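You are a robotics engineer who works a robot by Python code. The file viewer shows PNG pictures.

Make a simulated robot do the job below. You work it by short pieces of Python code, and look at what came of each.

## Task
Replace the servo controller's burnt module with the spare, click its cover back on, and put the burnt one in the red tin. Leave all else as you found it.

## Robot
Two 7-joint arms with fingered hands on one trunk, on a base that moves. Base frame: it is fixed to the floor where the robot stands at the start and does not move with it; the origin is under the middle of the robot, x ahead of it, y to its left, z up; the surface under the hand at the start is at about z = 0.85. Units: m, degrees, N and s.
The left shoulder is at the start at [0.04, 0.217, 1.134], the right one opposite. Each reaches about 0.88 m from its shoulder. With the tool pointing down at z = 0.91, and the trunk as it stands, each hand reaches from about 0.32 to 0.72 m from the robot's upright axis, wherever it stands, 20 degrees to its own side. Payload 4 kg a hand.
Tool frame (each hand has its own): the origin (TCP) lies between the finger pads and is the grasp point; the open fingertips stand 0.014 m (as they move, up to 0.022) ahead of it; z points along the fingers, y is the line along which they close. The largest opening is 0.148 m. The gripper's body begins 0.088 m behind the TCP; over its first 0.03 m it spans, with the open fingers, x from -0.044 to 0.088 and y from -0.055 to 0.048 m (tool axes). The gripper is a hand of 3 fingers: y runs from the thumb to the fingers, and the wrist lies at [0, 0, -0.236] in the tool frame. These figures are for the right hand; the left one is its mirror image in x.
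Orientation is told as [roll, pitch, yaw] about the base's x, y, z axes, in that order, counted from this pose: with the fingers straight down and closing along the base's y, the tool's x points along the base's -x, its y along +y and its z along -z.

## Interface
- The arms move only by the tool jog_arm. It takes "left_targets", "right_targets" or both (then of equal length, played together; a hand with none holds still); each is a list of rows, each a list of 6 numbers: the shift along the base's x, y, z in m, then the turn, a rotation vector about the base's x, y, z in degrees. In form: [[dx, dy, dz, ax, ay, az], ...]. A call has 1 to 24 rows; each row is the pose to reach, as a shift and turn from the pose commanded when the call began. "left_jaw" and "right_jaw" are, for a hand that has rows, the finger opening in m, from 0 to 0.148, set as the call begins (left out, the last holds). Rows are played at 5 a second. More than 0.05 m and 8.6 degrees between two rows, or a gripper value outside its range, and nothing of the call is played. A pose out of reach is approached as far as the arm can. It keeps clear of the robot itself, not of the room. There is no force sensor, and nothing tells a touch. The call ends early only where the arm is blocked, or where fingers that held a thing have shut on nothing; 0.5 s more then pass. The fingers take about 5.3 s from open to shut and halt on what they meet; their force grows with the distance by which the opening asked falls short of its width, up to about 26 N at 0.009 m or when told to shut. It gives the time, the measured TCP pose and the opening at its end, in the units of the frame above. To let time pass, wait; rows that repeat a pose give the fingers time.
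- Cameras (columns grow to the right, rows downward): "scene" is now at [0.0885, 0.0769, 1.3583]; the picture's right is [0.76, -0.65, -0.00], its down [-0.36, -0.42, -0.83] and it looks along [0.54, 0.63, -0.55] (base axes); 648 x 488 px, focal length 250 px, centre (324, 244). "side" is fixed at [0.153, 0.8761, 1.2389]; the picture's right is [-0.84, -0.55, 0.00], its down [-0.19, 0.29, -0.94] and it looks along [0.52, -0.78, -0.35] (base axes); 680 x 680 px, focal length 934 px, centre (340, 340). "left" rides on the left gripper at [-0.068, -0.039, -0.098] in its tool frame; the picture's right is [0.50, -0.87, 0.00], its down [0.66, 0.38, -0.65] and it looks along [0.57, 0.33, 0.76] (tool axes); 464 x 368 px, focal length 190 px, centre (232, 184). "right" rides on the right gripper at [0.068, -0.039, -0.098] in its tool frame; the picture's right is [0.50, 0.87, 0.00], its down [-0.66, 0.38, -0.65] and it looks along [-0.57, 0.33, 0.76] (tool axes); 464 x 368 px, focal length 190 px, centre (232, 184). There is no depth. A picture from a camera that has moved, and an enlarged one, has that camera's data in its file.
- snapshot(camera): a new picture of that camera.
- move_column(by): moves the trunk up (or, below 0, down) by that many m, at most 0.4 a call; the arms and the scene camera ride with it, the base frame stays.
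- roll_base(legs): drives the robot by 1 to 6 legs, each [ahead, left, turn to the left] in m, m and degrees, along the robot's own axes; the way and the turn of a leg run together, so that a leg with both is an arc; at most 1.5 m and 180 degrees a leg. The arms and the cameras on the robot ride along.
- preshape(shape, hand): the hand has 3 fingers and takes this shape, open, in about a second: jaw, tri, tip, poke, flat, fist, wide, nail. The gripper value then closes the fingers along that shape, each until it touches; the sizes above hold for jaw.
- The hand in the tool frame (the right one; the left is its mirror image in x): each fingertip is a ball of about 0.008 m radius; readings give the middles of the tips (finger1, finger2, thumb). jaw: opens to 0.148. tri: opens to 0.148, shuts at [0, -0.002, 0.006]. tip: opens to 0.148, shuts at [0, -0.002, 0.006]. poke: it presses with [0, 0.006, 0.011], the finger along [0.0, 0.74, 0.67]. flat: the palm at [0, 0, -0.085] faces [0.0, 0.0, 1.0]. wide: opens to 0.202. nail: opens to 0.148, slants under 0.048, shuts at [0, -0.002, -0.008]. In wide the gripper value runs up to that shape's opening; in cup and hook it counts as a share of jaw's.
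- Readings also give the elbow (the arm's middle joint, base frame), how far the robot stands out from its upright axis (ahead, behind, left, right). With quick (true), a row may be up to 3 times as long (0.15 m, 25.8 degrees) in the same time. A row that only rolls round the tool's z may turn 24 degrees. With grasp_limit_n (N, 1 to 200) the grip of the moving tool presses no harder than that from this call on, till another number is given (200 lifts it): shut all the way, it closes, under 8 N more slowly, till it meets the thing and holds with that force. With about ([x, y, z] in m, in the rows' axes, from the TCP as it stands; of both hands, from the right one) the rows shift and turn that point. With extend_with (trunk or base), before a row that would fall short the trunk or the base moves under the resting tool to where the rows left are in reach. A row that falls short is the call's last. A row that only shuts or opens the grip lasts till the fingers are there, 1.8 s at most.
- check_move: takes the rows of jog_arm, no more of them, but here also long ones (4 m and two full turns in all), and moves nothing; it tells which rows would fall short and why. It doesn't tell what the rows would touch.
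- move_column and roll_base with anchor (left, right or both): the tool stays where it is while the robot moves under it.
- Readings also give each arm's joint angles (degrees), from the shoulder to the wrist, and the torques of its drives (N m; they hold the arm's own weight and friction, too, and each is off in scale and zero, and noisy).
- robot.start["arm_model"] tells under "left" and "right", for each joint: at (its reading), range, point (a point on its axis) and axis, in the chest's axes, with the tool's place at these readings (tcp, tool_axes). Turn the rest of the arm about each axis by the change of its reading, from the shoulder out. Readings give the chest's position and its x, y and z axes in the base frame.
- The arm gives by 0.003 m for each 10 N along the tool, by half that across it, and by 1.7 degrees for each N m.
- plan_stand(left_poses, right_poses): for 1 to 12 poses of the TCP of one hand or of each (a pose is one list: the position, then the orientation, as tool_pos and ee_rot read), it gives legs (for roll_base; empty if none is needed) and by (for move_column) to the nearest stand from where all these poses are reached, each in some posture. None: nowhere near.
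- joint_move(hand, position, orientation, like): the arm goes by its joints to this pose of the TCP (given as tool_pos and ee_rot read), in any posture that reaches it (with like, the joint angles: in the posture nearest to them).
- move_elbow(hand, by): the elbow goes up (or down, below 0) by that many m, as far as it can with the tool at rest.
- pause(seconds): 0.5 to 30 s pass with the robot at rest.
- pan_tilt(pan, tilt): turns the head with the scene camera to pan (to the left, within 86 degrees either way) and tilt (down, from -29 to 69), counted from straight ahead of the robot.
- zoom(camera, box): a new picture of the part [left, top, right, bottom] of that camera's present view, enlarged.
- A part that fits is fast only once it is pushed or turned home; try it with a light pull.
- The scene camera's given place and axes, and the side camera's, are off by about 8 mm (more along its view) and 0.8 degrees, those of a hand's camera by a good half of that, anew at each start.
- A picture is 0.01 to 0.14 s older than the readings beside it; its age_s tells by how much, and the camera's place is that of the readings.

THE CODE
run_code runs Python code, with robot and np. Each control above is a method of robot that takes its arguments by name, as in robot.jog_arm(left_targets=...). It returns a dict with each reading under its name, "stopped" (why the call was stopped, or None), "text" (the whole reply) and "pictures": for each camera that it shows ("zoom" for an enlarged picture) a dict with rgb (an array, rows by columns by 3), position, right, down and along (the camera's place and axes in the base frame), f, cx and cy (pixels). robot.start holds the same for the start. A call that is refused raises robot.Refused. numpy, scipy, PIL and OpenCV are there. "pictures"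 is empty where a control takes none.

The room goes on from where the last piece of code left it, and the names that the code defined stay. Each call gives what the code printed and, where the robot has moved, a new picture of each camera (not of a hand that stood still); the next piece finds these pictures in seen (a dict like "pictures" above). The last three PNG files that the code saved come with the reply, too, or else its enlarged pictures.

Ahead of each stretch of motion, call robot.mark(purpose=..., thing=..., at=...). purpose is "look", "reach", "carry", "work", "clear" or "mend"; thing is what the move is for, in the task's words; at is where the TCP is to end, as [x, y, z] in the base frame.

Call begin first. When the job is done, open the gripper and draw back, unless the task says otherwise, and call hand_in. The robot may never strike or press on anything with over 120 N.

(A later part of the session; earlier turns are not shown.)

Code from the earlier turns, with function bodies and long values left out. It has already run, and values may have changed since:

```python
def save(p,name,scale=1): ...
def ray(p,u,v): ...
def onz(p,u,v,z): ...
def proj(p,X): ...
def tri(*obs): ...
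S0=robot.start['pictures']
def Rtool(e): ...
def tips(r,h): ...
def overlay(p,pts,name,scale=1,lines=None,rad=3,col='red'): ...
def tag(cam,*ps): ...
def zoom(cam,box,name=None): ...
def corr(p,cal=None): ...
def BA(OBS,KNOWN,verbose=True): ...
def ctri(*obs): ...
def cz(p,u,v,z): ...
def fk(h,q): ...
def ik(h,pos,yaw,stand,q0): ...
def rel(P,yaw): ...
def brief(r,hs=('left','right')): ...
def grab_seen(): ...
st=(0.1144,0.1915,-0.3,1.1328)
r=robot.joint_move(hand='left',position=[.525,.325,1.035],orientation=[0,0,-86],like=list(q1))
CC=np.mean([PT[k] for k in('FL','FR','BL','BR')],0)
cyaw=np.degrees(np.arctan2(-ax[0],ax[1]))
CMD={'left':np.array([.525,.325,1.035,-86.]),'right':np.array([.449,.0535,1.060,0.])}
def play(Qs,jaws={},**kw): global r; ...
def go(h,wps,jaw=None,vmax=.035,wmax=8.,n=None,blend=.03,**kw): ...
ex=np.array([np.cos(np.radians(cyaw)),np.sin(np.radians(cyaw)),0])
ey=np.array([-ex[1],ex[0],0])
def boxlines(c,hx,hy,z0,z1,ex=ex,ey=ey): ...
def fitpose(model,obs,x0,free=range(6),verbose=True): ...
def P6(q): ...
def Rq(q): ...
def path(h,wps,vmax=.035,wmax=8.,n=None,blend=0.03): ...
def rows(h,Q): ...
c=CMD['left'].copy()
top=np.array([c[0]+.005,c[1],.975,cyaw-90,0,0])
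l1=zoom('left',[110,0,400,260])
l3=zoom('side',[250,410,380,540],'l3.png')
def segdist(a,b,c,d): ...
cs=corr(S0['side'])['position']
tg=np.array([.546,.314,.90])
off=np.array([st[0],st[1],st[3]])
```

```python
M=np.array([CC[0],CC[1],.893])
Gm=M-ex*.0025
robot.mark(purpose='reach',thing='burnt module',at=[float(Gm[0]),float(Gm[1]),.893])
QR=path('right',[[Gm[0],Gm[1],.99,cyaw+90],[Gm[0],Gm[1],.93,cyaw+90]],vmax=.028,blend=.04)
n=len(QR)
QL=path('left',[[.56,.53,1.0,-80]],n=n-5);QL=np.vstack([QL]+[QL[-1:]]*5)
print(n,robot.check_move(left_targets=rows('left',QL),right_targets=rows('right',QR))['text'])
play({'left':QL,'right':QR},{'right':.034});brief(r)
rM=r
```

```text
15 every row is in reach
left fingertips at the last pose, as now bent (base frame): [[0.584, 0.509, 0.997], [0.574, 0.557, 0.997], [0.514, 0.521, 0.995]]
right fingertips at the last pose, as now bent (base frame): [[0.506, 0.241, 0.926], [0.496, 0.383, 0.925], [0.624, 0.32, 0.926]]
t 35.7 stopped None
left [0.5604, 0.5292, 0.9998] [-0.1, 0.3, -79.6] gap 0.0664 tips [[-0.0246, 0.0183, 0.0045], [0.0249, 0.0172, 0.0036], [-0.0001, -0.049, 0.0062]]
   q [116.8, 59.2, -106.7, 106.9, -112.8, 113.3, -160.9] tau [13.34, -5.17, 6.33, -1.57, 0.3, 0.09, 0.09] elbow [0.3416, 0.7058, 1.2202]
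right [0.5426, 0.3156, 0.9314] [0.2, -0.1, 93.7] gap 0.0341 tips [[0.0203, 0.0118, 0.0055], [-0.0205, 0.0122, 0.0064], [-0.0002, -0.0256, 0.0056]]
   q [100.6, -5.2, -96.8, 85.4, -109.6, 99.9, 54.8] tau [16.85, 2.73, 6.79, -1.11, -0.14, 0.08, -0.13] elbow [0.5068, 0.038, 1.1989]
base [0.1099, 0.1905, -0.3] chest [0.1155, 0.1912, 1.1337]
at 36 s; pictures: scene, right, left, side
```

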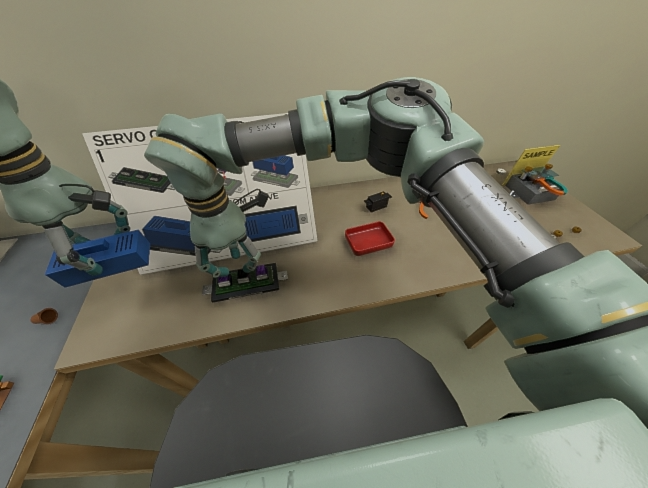

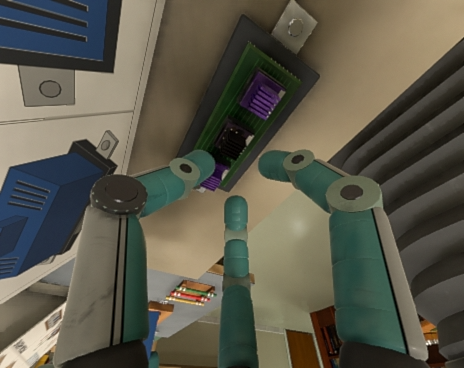

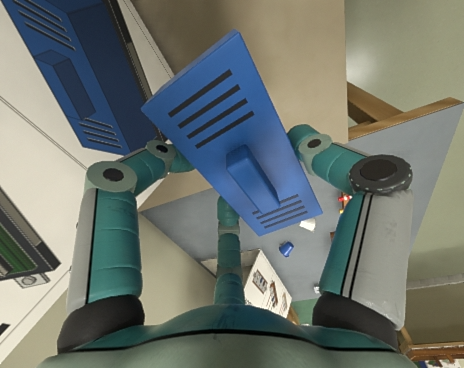

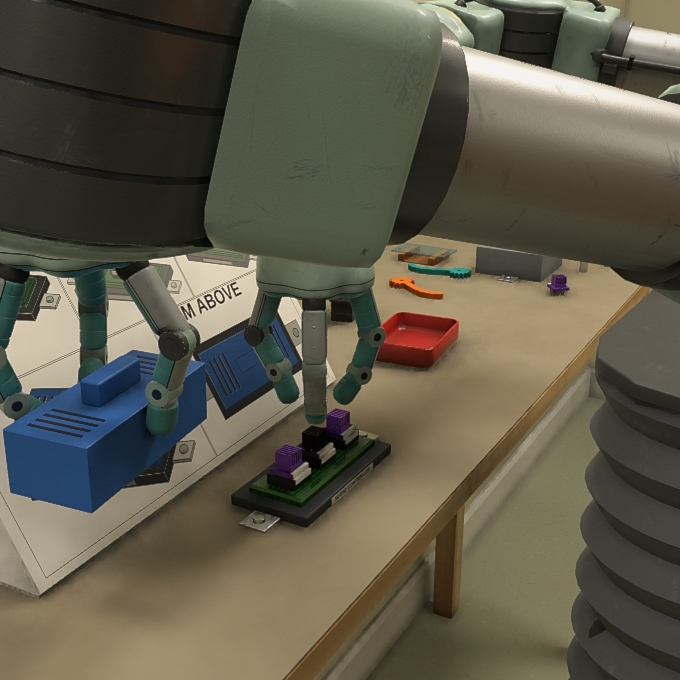

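```python
TM=tips(r,'right')
ML=sum([boxlines(M+ey*k*.04,.0075,.008,.879,.893) for k in(-1,0,1)],[])
n1=zoom('right',[175,55,325,174]);overlay(corr(n1),list(TM),'n1.png',2,ML)
n2=zoom('side',[255,370,385,500]);overlay(corr(n2),list(TM),'n2.png',1.5,ML)
n3=zoom('scene',[207,248,279,302]);overlay(corr(n3),list(TM),'n3.png',1.5,ML)
```

```text
at 36 s; pictures: n1.png, n2.png, n3.png
```

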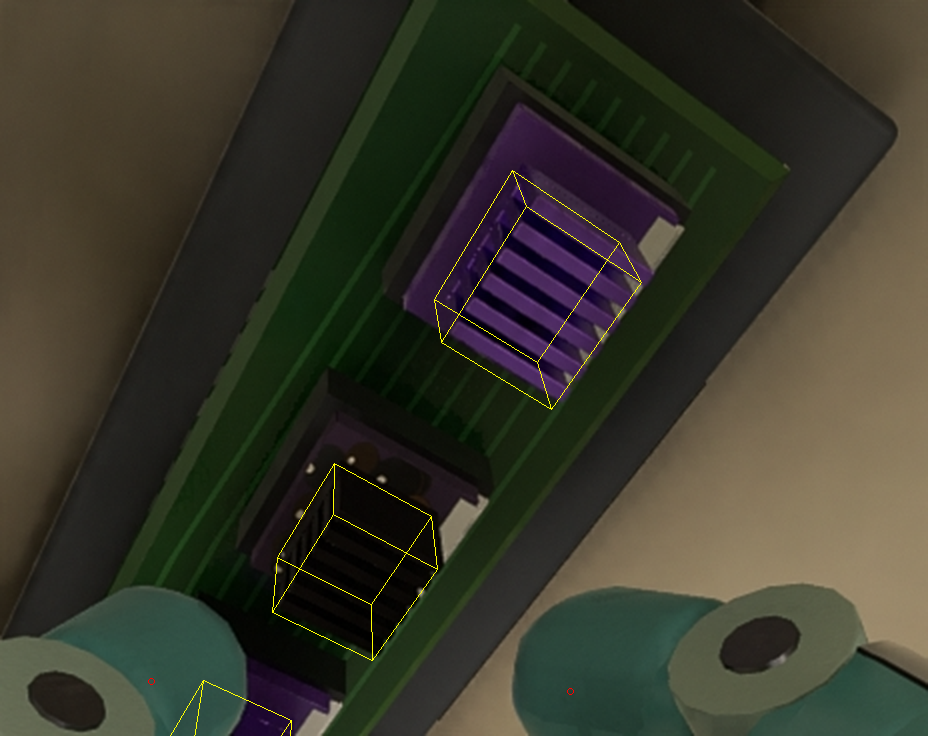

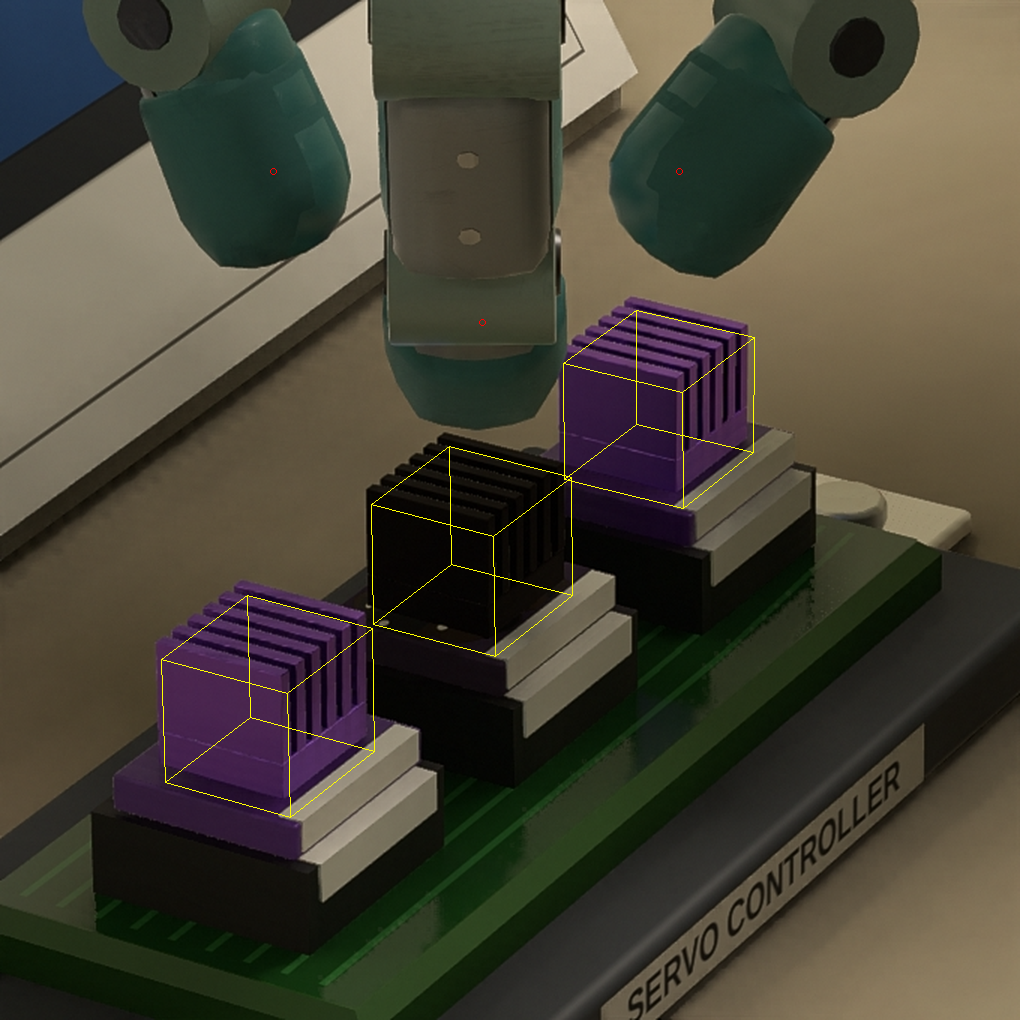

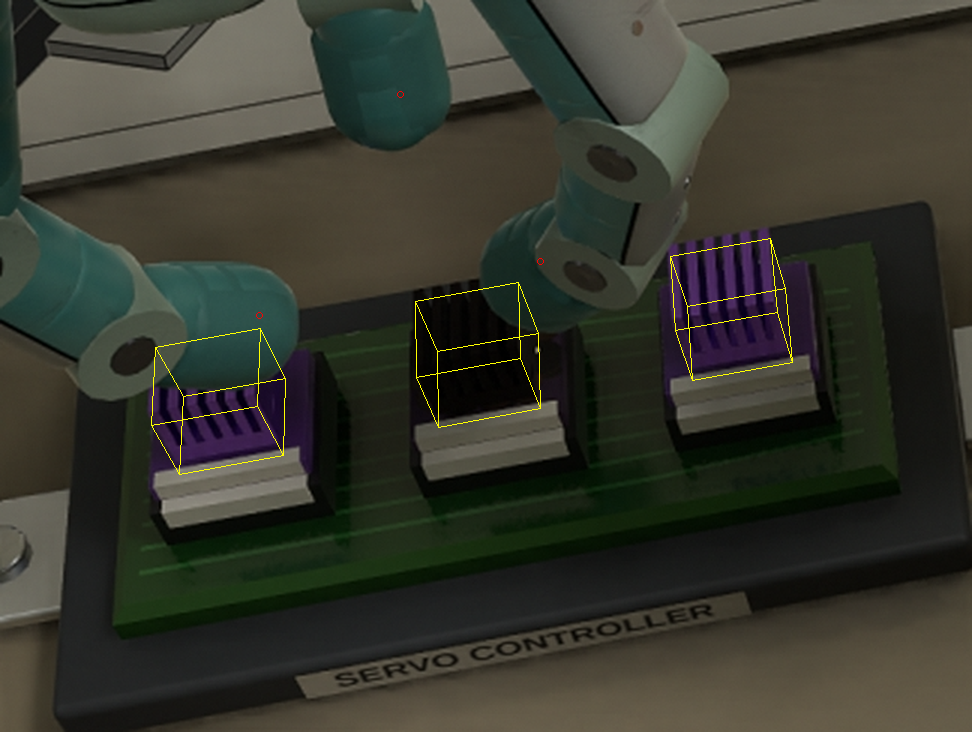

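```python
CMD['right'][:3]=r['right_tool_pos']
GM=np.array([.5435,.3121,.895,cyaw+90,0,0])
robot.mark(purpose='reach',thing='burnt module',at=list(map(float,GM[:3])))
go('right',[GM+[0,0,.02,0,0,0],GM],vmax=.012,blend=.008);brief(r,['right'])
o1=zoom('right',[165,100,315,219]);save(o1,'o1.png',2)
o2=zoom('side',[255,380,385,510],'o2.png')
o3=zoom('scene',[207,248,279,302],'o3.png');save(o3,'o3.png',1.5)
rO=r
```

```text
t 37.2 stopped None
right [0.5429, 0.3113, 0.8939] [0.2, -0.1, 93.7] gap 0.0341 tips [[0.0203, 0.0118, 0.0055], [-0.0205, 0.0122, 0.0064], [-0.0002, -0.0256, 0.0056]]
   q [97.0, -4.8, -98.9, 86.4, -111.9, 97.0, 56.8] tau [16.12, 1.54, 6.24, -1.38, -0.34, -0.08, -0.05] elbow [0.5081, 0.0337, 1.1733]
base [0.1099, 0.1905, -0.3] chest [0.1156, 0.1912, 1.1336]
at 37 s; pictures: scene, right, side, o1.png, o2.png, o3.png
```

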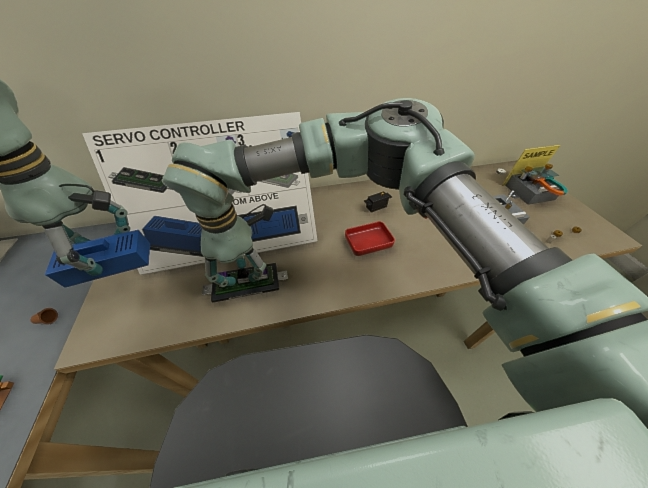

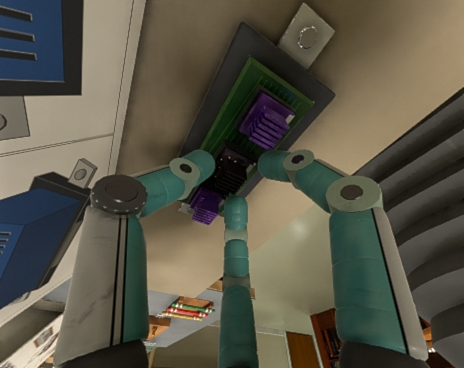

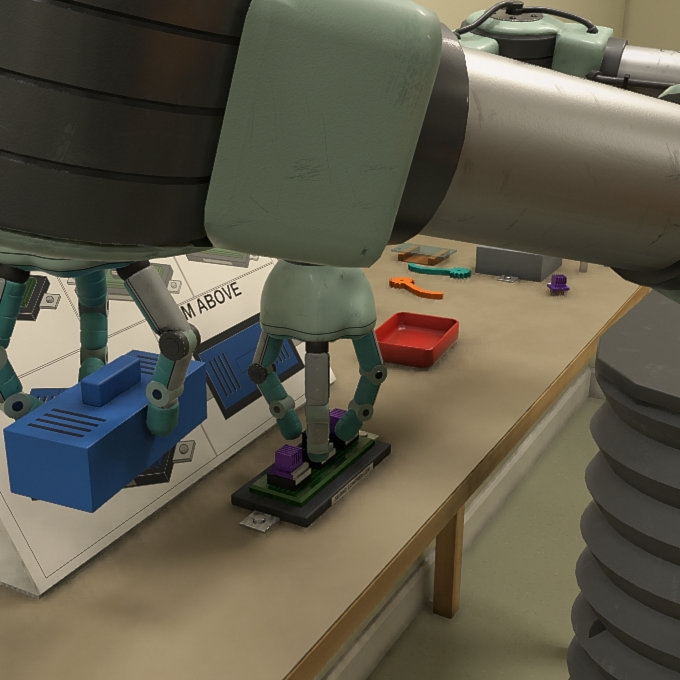

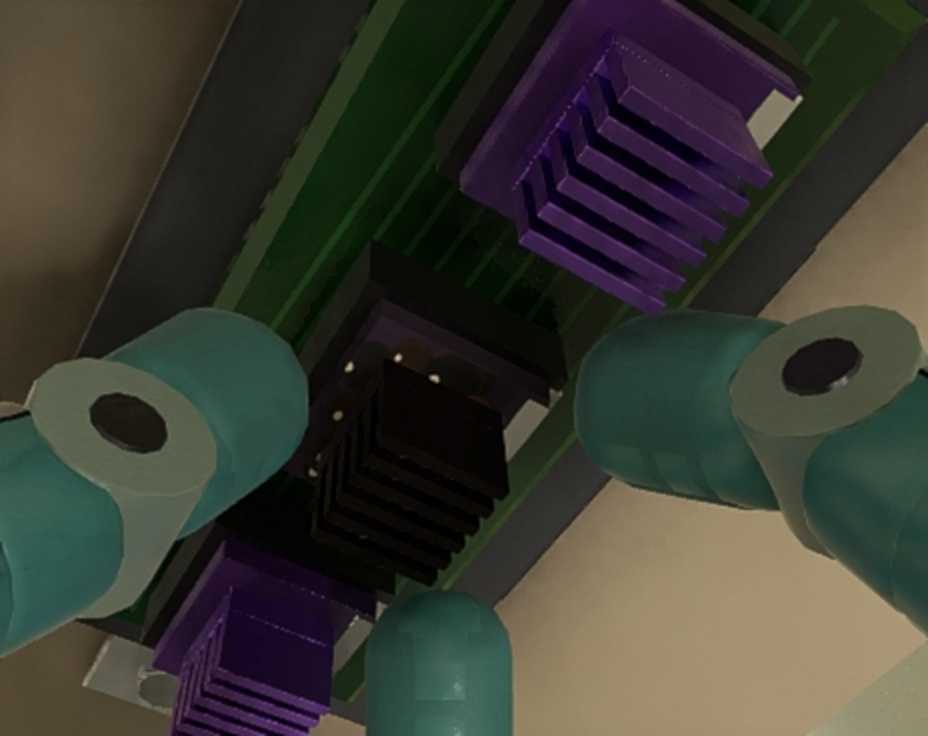

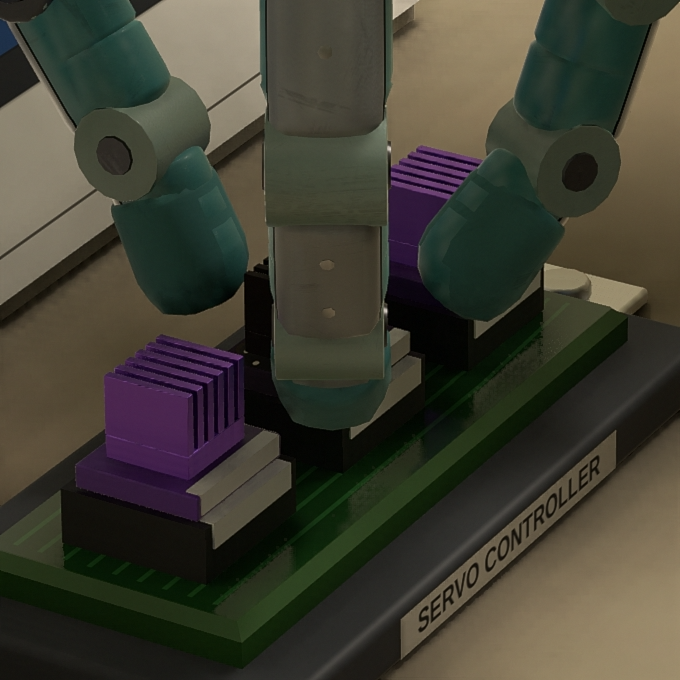

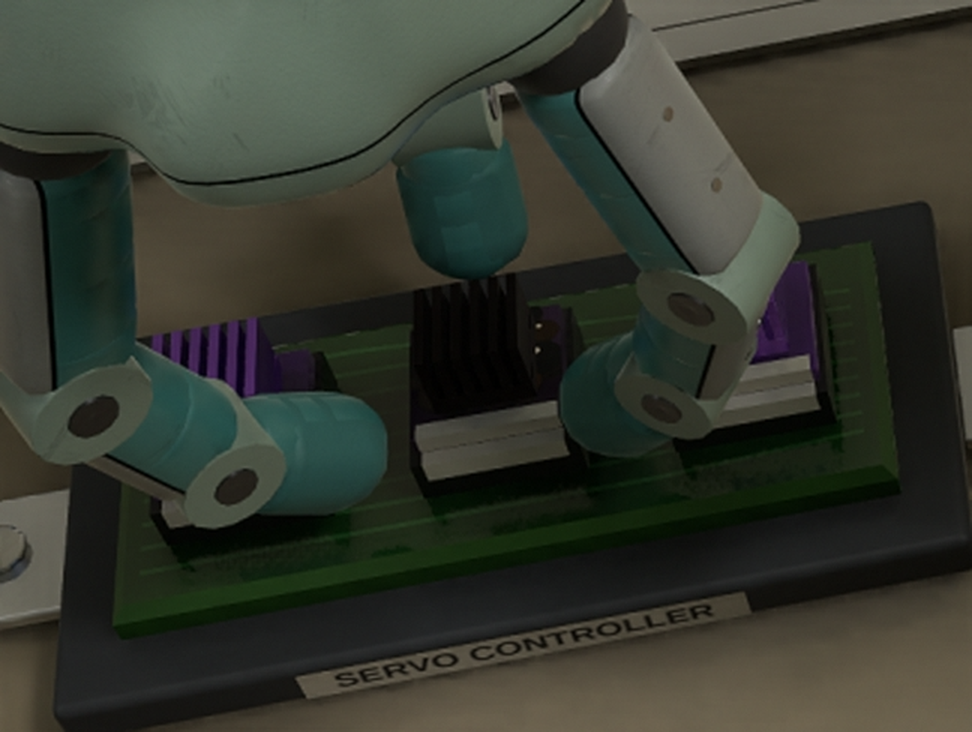

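```python
go('right',[GM+[.0005,0,.0005,0,0,0]],jaw=0.0,n=1,grasp_limit_n=14);brief(r)
def gam(p,g=.6):
    q=dict(p);q['rgb']=(255*(np.asarray(p['rgb'])/255.)**g).astype('uint8');return q
p1=zoom('right',[165,100,315,219]);save(gam(p1),'p1.png',2)
p2=zoom('side',[255,380,385,510]);save(gam(p2),'p2.png')
p3=zoom('scene',[207,248,279,302]);save(gam(p3),'p3.png',1.5)
rP=r
```

```text
t 38.6 stopped None
left [0.5605, 0.5293, 0.9997] [-0.1, 0.3, -79.6] gap 0.0664 tips [[-0.0246, 0.0183, 0.0045], [0.0249, 0.0172, 0.0036], [-0.0001, -0.049, 0.0062]]
   q [116.8, 59.2, -106.7, 106.9, -112.8, 113.3, -160.9] tau [13.81, -4.9, 6.17, -1.6, 0.28, 0.1, 0.05] elbow [0.3416, 0.7058, 1.2202]
right [0.5432, 0.3113, 0.8936] [0.3, -0.1, 93.7] gap 0.0147 tips [[0.0127, 0.0077, 0.0063], [-0.0132, 0.008, 0.0056], [-0.0007, -0.0159, 0.0056]]
   q [97.0, -4.8, -98.9, 86.2, -111.8, 97.1, 56.7] tau [16.39, 1.76, 6.84, -1.34, -0.32, -0.06, -0.13] elbow [0.5084, 0.0341, 1.17]
base [0.1099, 0.1905, -0.3] chest [0.1156, 0.1913, 1.1336]
at 39 s; pictures: scene, right, side, p1.png, p2.png, p3.png
```

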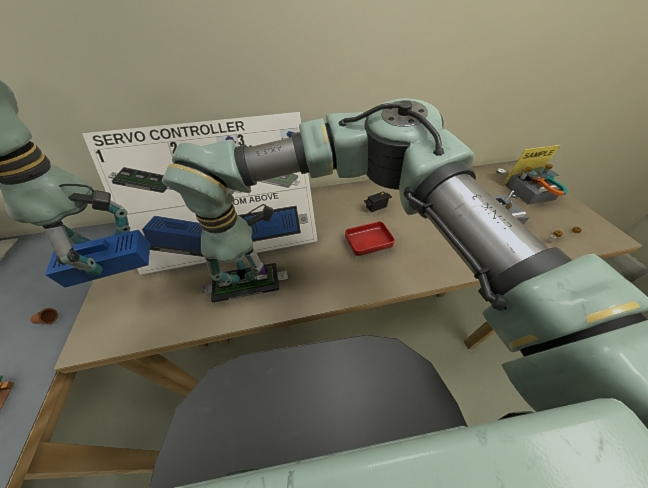

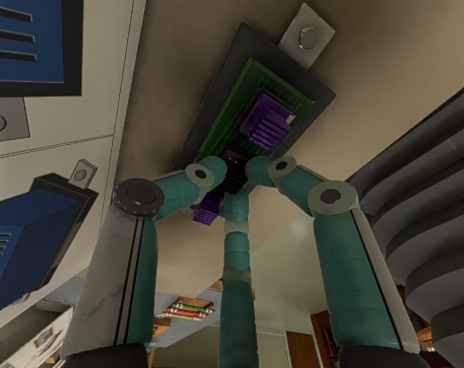

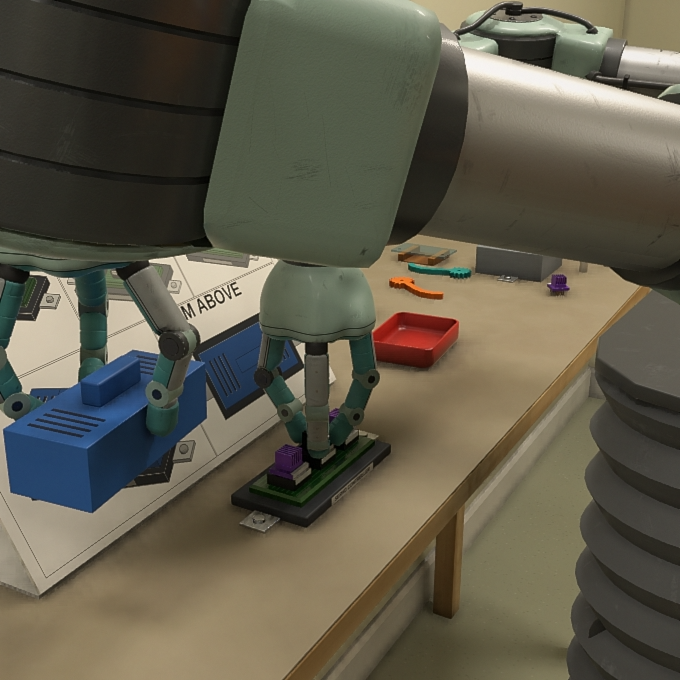

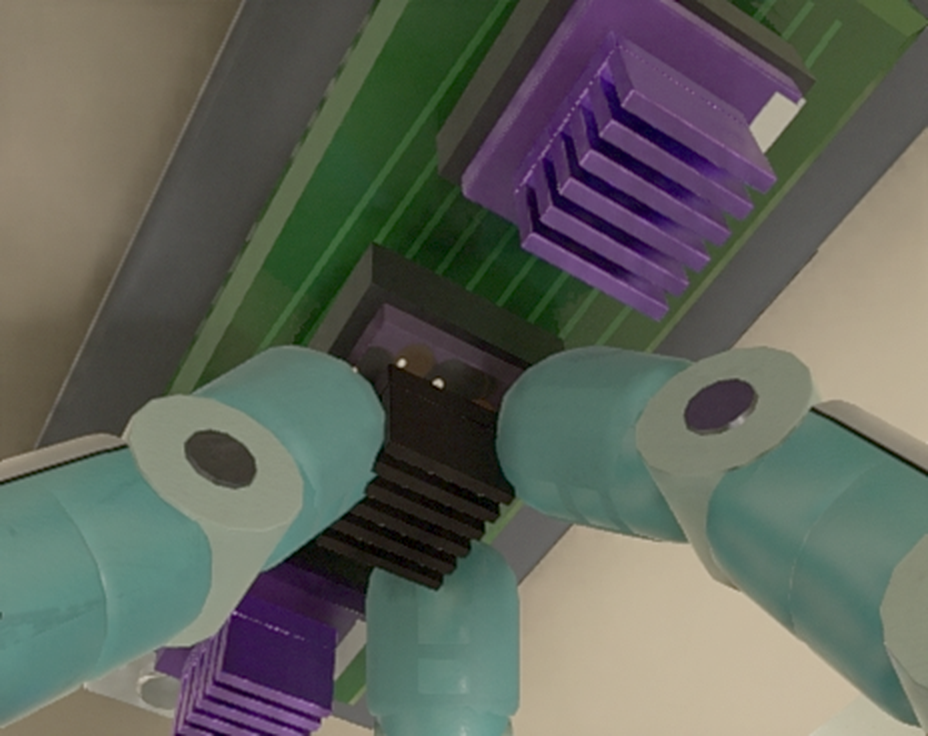

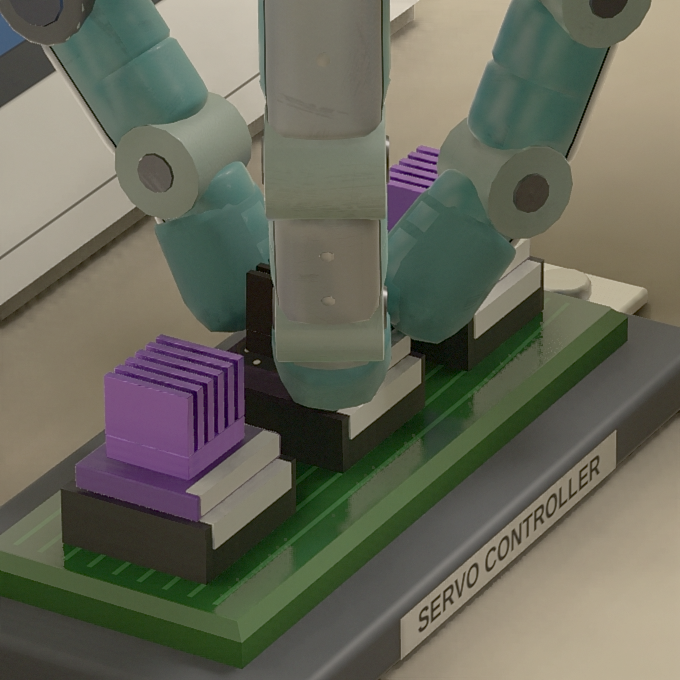

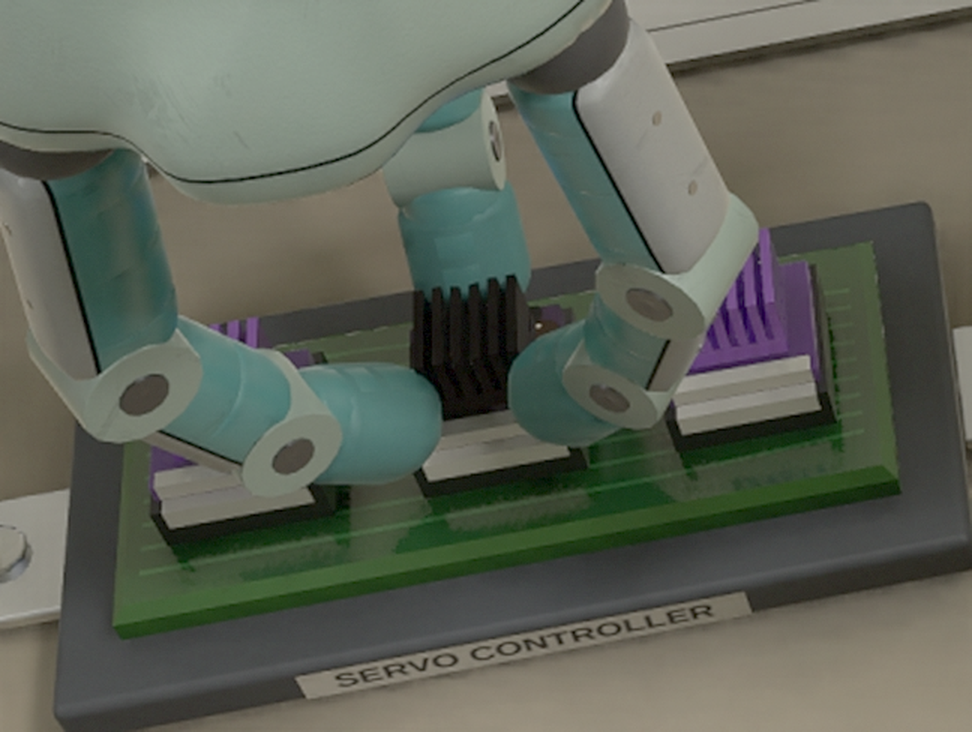

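```python
SEAT=CMD['right'].copy()
robot.mark(purpose='work',thing='burnt module',at=list(map(float,SEAT[:3]+[0,0,.009])))
go('right',[SEAT+[0,0,.009,0,0,0]],vmax=.002);brief(r,['right'])
q1_=zoom('right',[165,100,315,219]);save(gam(q1_),'q1.png',2)
q2=zoom('side',[255,380,385,510]);save(gam(q2),'q2.png')
q3=zoom('scene',[207,248,279,302]);save(gam(q3),'q3.png',1.5)
```

```text
t 40.4 stopped None
right [0.5434, 0.3117, 0.9042] [-0.1, 0.2, 93.6] gap 0.0157 tips [[0.0124, 0.008, 0.0064], [-0.0121, 0.008, 0.0062], [-0.0001, -0.0148, 0.0045]]
   q [98.1, -5.0, -98.5, 86.3, -111.4, 97.8, 56.5] tau [17.24, 1.84, 6.7, -0.7, -0.18, 0.11, -0.05] elbow [0.509, 0.0355, 1.1811]
base [0.1099, 0.1905, -0.3] chest [0.1158, 0.1913, 1.1337]
at 40 s; pictures: scene, right, side, q1.png, q2.png, q3.png
```

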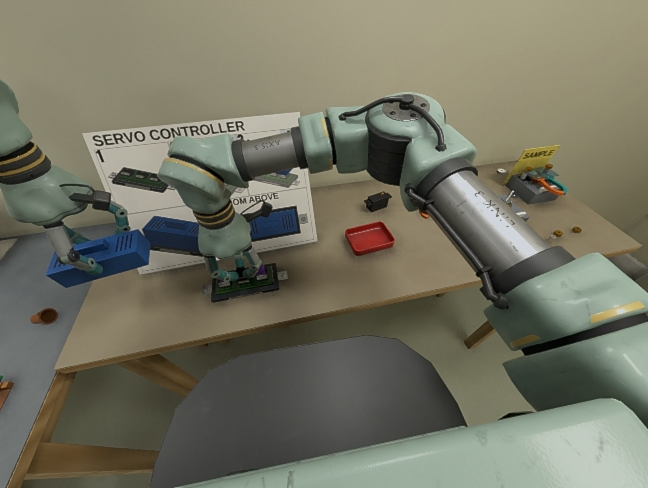

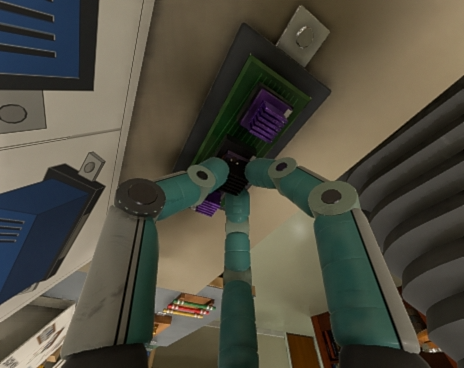

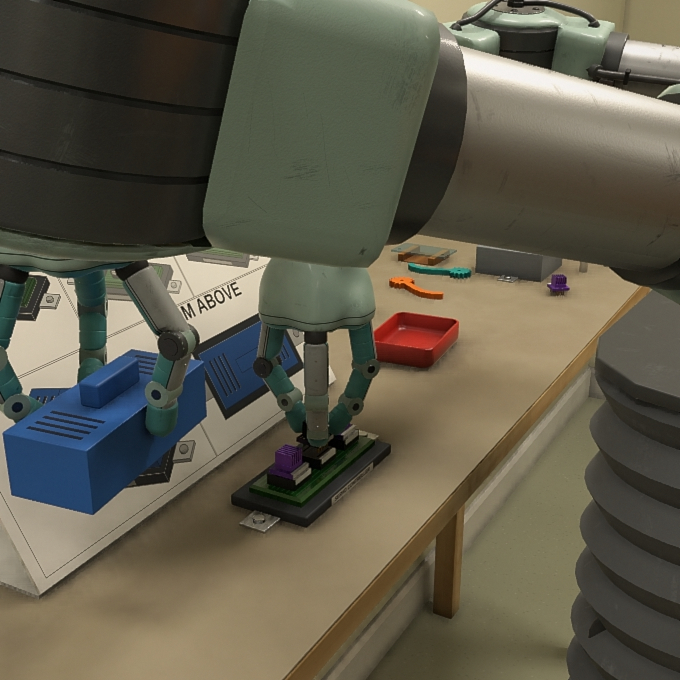

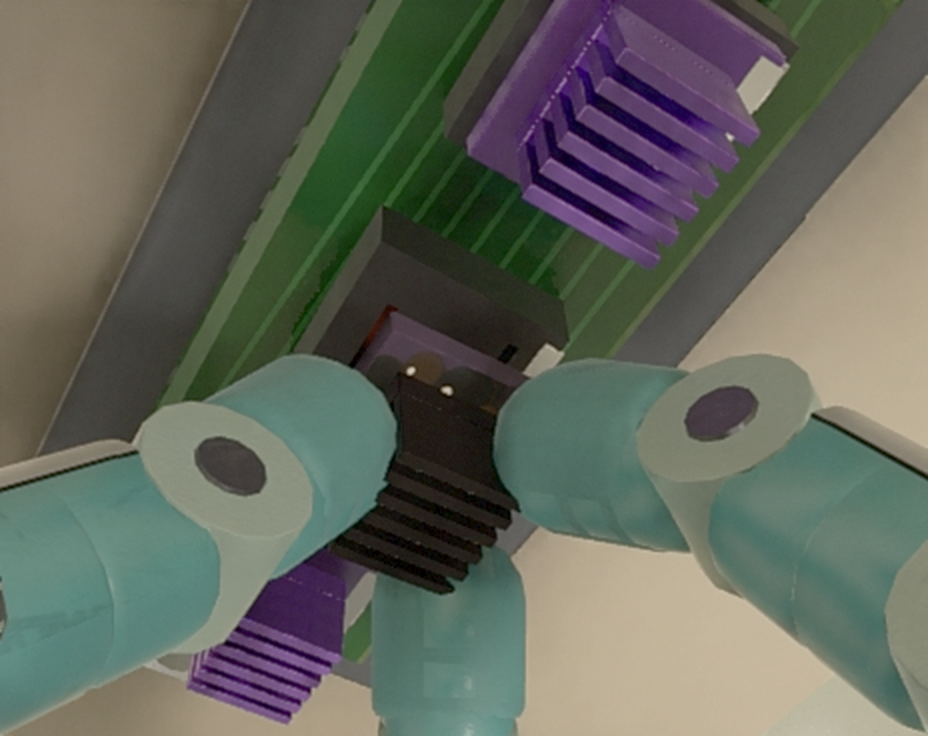

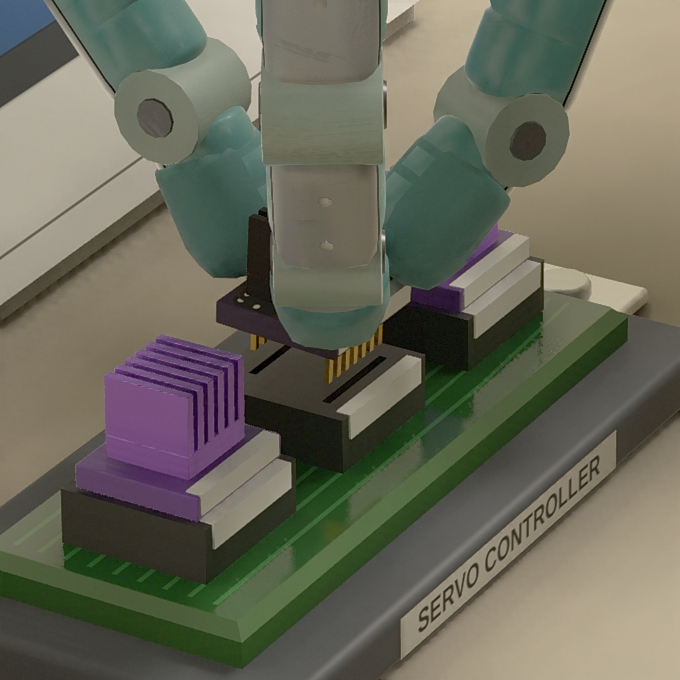

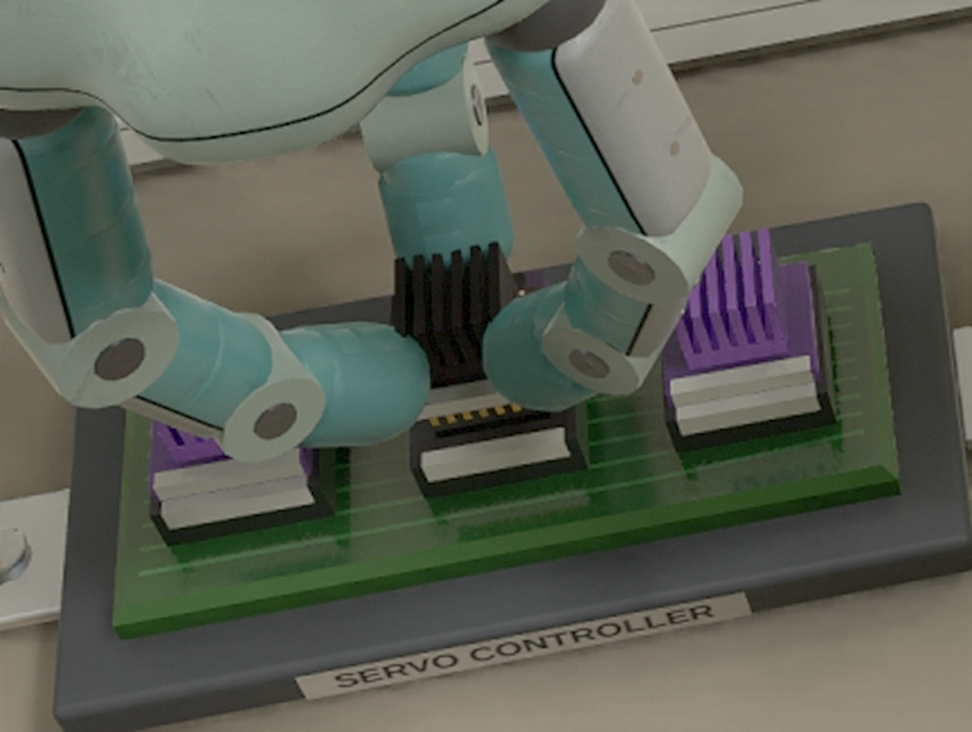

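```python
rQ=r
BP=np.array([.53,.02,.8735,140,0,0])
robot.mark(purpose='carry',thing='burnt module',at=list(map(float,BP[:3])))
c=CMD['right'].copy()
Q=path('right',[c+[0,0,.05,0,0,0],BP+[0,0,.065,0,0,0],BP+[0,0,.006,0,0,0]],vmax=.03,blend=.03)
Q=np.vstack([Q,BP+[0,0,.002,0,0,0],BP]);print(len(Q))
play({'right':Q});brief(r)
uv=proj(corr(S0['side']),BP[:3]-[0,0,.01])
s1=zoom('side',[uv[0]-45,uv[1]-45,uv[0]+45,uv[1]+45]);overlay(corr(gam(s1)),[[*r['right_tool_pos'][:2],.85]],'s1.png')
s2=zoom('side',[275,415,355,495]);save(gam(s2),'s2.png')
s3=zoom('left',[110,0,400,260]);save(s3,'s3.png',2)
```

```text
17
t 44.1 stopped None
left [0.5625, 0.5298, 1.0003] [-0.1, 0.3, -79.6] gap 0.0662 tips [[-0.0246, 0.0183, 0.0045], [0.0252, 0.0169, 0.0039], [-0.0001, -0.049, 0.0062]]
   q [116.7, 59.3, -106.8, 106.7, -112.8, 113.1, -161.1] tau [13.71, -4.51, 6.2, -1.89, 0.27, 0.08, 0.04] elbow [0.3413, 0.7082, 1.2191]
right [0.5294, 0.0173, 0.8755] [0.2, 0.3, 139.9] gap 0.016 tips [[0.0124, 0.008, 0.0064], [-0.0121, 0.008, 0.0062], [-0.0001, -0.0148, 0.0045]]
   q [101.8, 39.9, -109.9, 120.8, -115.2, 89.5, 3.0] tau [12.84, -0.23, 5.26, -0.28, -0.33, -0.22, -0.06] elbow [0.4464, -0.2393, 1.1861]
base [0.1099, 0.1905, -0.3] chest [0.1152, 0.1904, 1.1328]
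at 44 s; pictures: scene, right, side, s1.png, s2.png, s3.png
```

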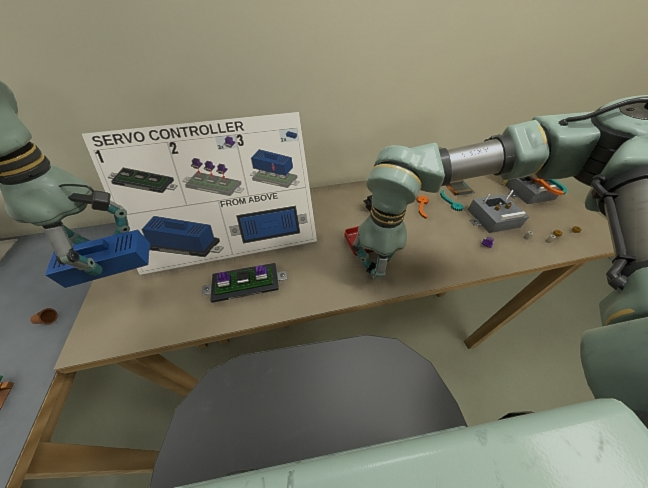

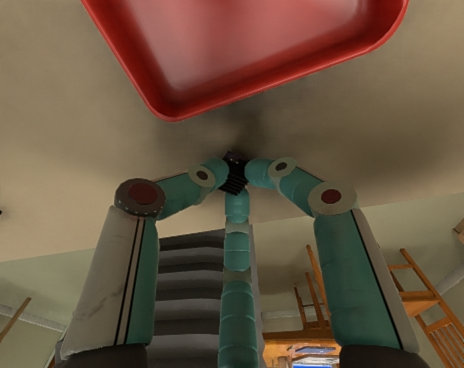

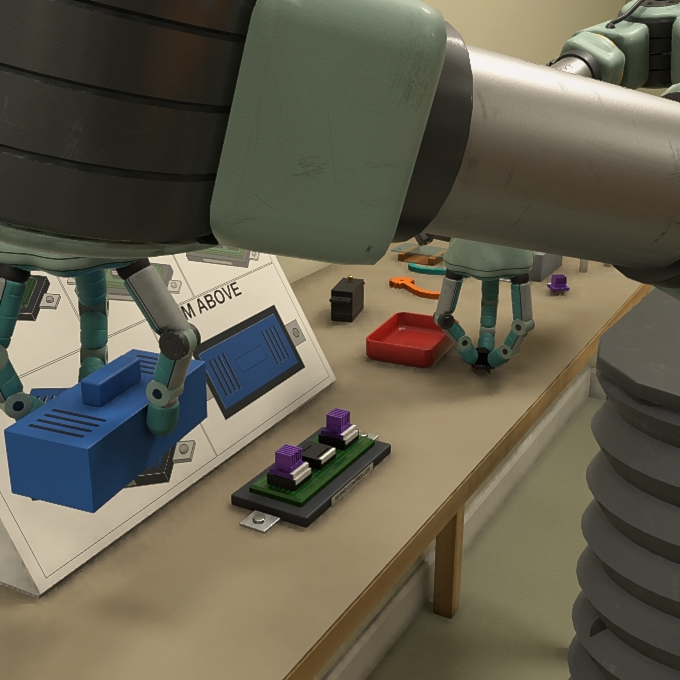

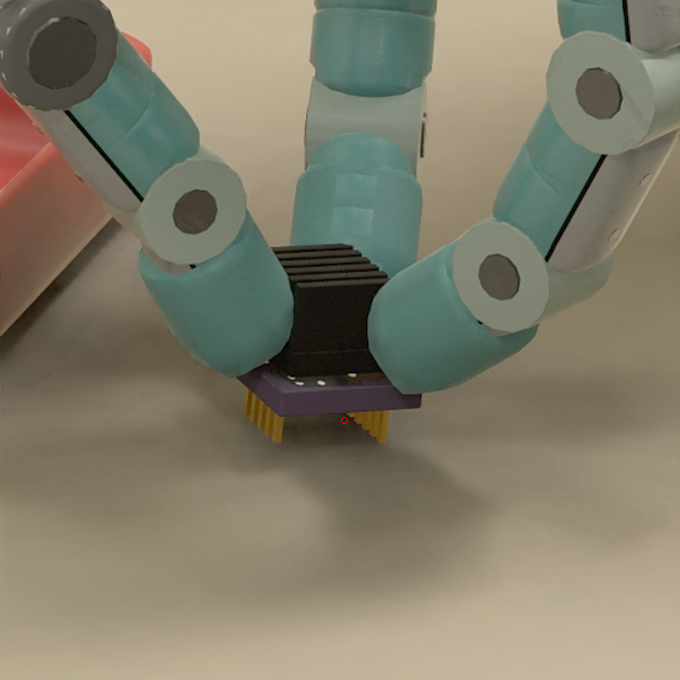

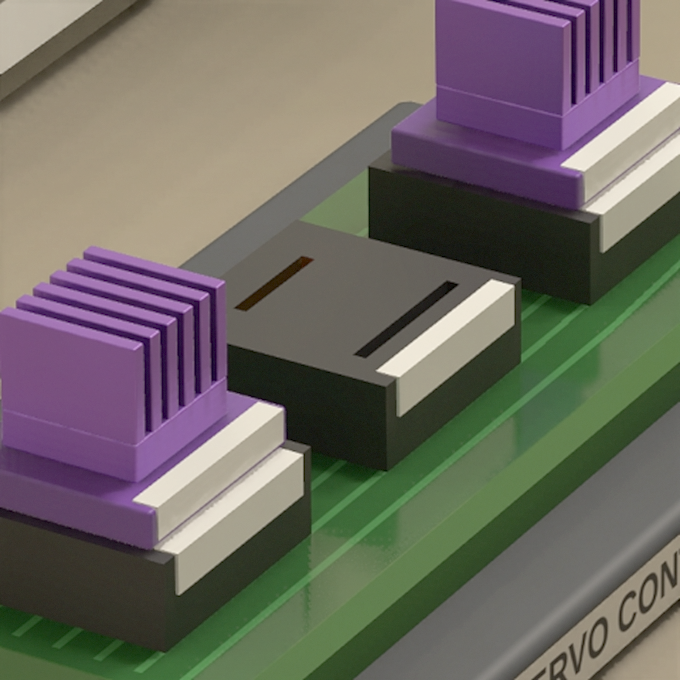

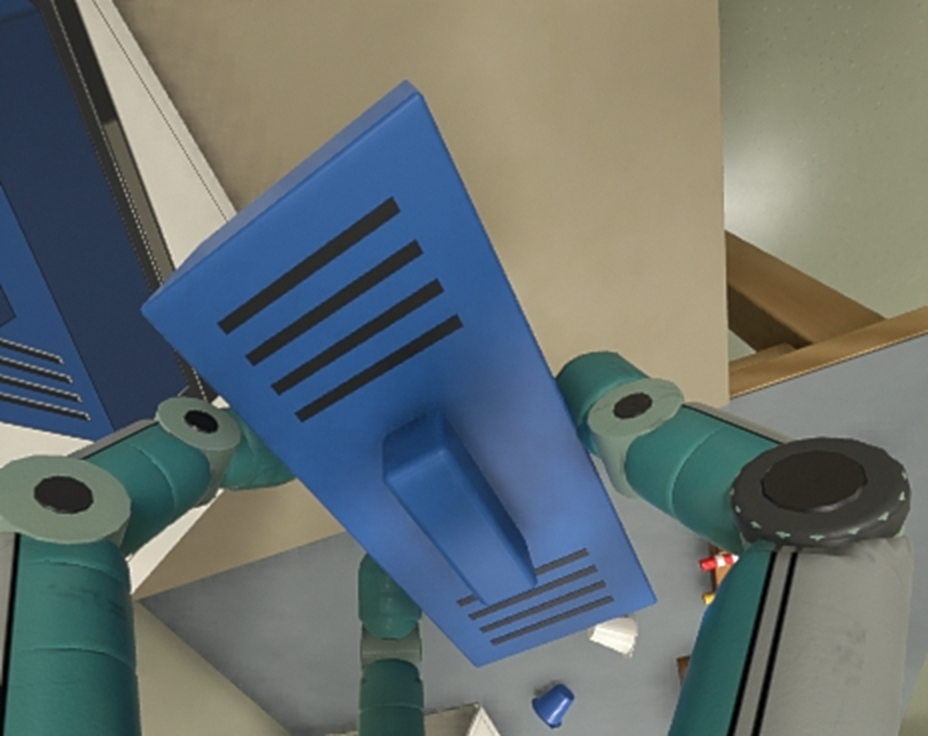

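```python
S4=grab_seen()
uv=proj(corr(S4['scene']),BP[:3]-[0,0,.01])
s4=zoom('scene',[uv[0]-28,uv[1]-21,uv[0]+28,uv[1]+21]);overlay(corr(gam(s4)),[[*r['right_tool_pos'][:2],.85]]+list(tips(r,'right')),'s4.png',1.5)
overlay(corr(gam(s1)),[[*r['right_tool_pos'][:2],.85]]+list(tips(r,'right')),'s1.png')
s5=zoom('scene',[214,260,268,300]);save(gam(s5),'s5.png',1.5)
```

```text
at 44 s; pictures: s4.png, s1.png, s5.png
```

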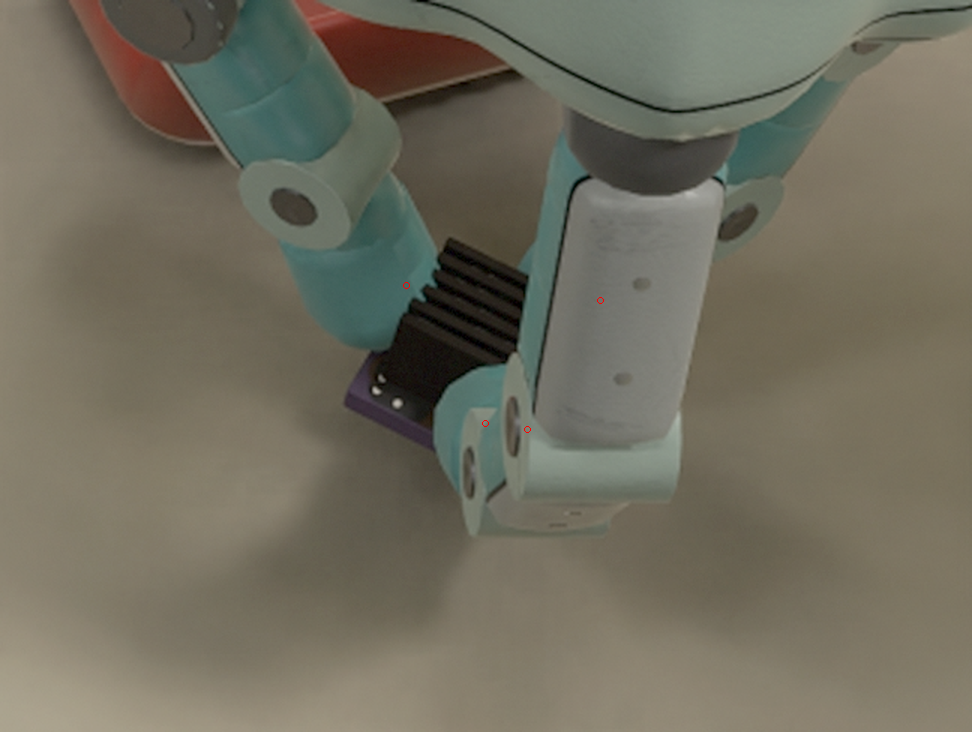

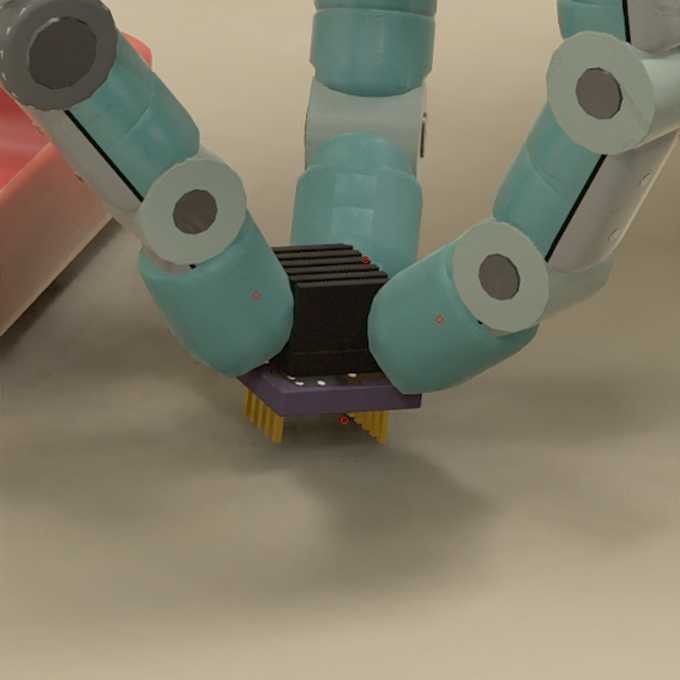

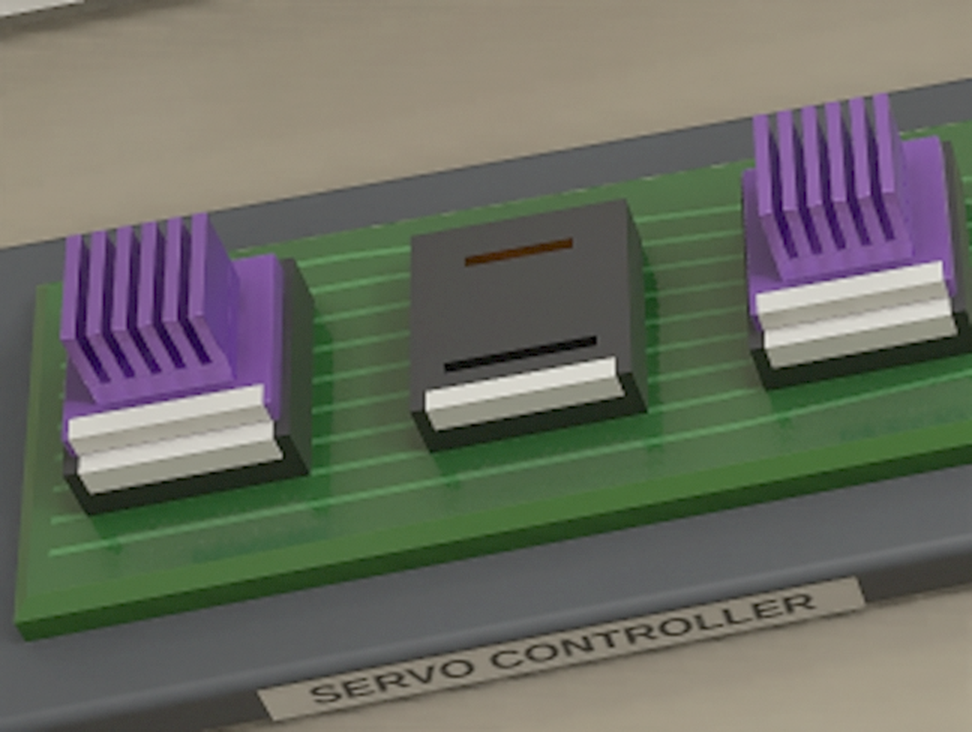

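```python
print('spot',ctri((s1,320,383),(s4,397/1.5,404/1.5)),ctri((s1,299,383),(s4,376/1.5,391/1.5)))
print('pcb corner bottom',ctri((s1,282,416),(s4,345/1.5,405/1.5)),'hs top',ctri((s1,298,284),(s4,405/1.5,318/1.5)))
for nm,a,b in [('slotF_L',(361,356),(445,368)),('slotF_R',(452,283),(596,340)),('slotB_L',(241,309),(465,262)),('slotB_R',(308,258),(572,242)),('sockFL',(387,386),(412,411)),('sockFR',(521,279),(633,371)),('sockBR',(300,220),(626,199))]:
    print(nm,ctri((s2,*a),(s5,b[0]/1.5,b[1]/1.5)))
```

```text
spot (array([0.5269, 0.032 , 0.8614]), array([0., 0.])) (array([0.5291, 0.0343, 0.8617]), array([0., 0.]))
pcb corner bottom (array([0.53  , 0.0378, 0.8578]), array([0.2, 0.2])) hs top (array([0.531 , 0.0318, 0.8753]), array([0.2, 0.2]))
slotF_L (array([0.5381, 0.3221, 0.8766]), array([0.2, 0.2]))
slotF_R (array([0.5394, 0.3044, 0.8764]), array([0.2, 0.2]))
slotB_L (array([0.5533, 0.3206, 0.8767]), array([0.2, 0.2]))
slotB_R (array([0.5543, 0.3079, 0.8766]), array([0.2, 0.2]))
sockFL (array([0.5326, 0.3257, 0.8764]), array([0.2, 0.2]))
sockFR (array([0.5343, 0.2998, 0.8764]), array([0.2, 0.2]))
sockBR (array([0.5598, 0.3015, 0.8766]), array([0.3, 0.3]))
at 44 s; pictures: none, as the robot has not moved
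```

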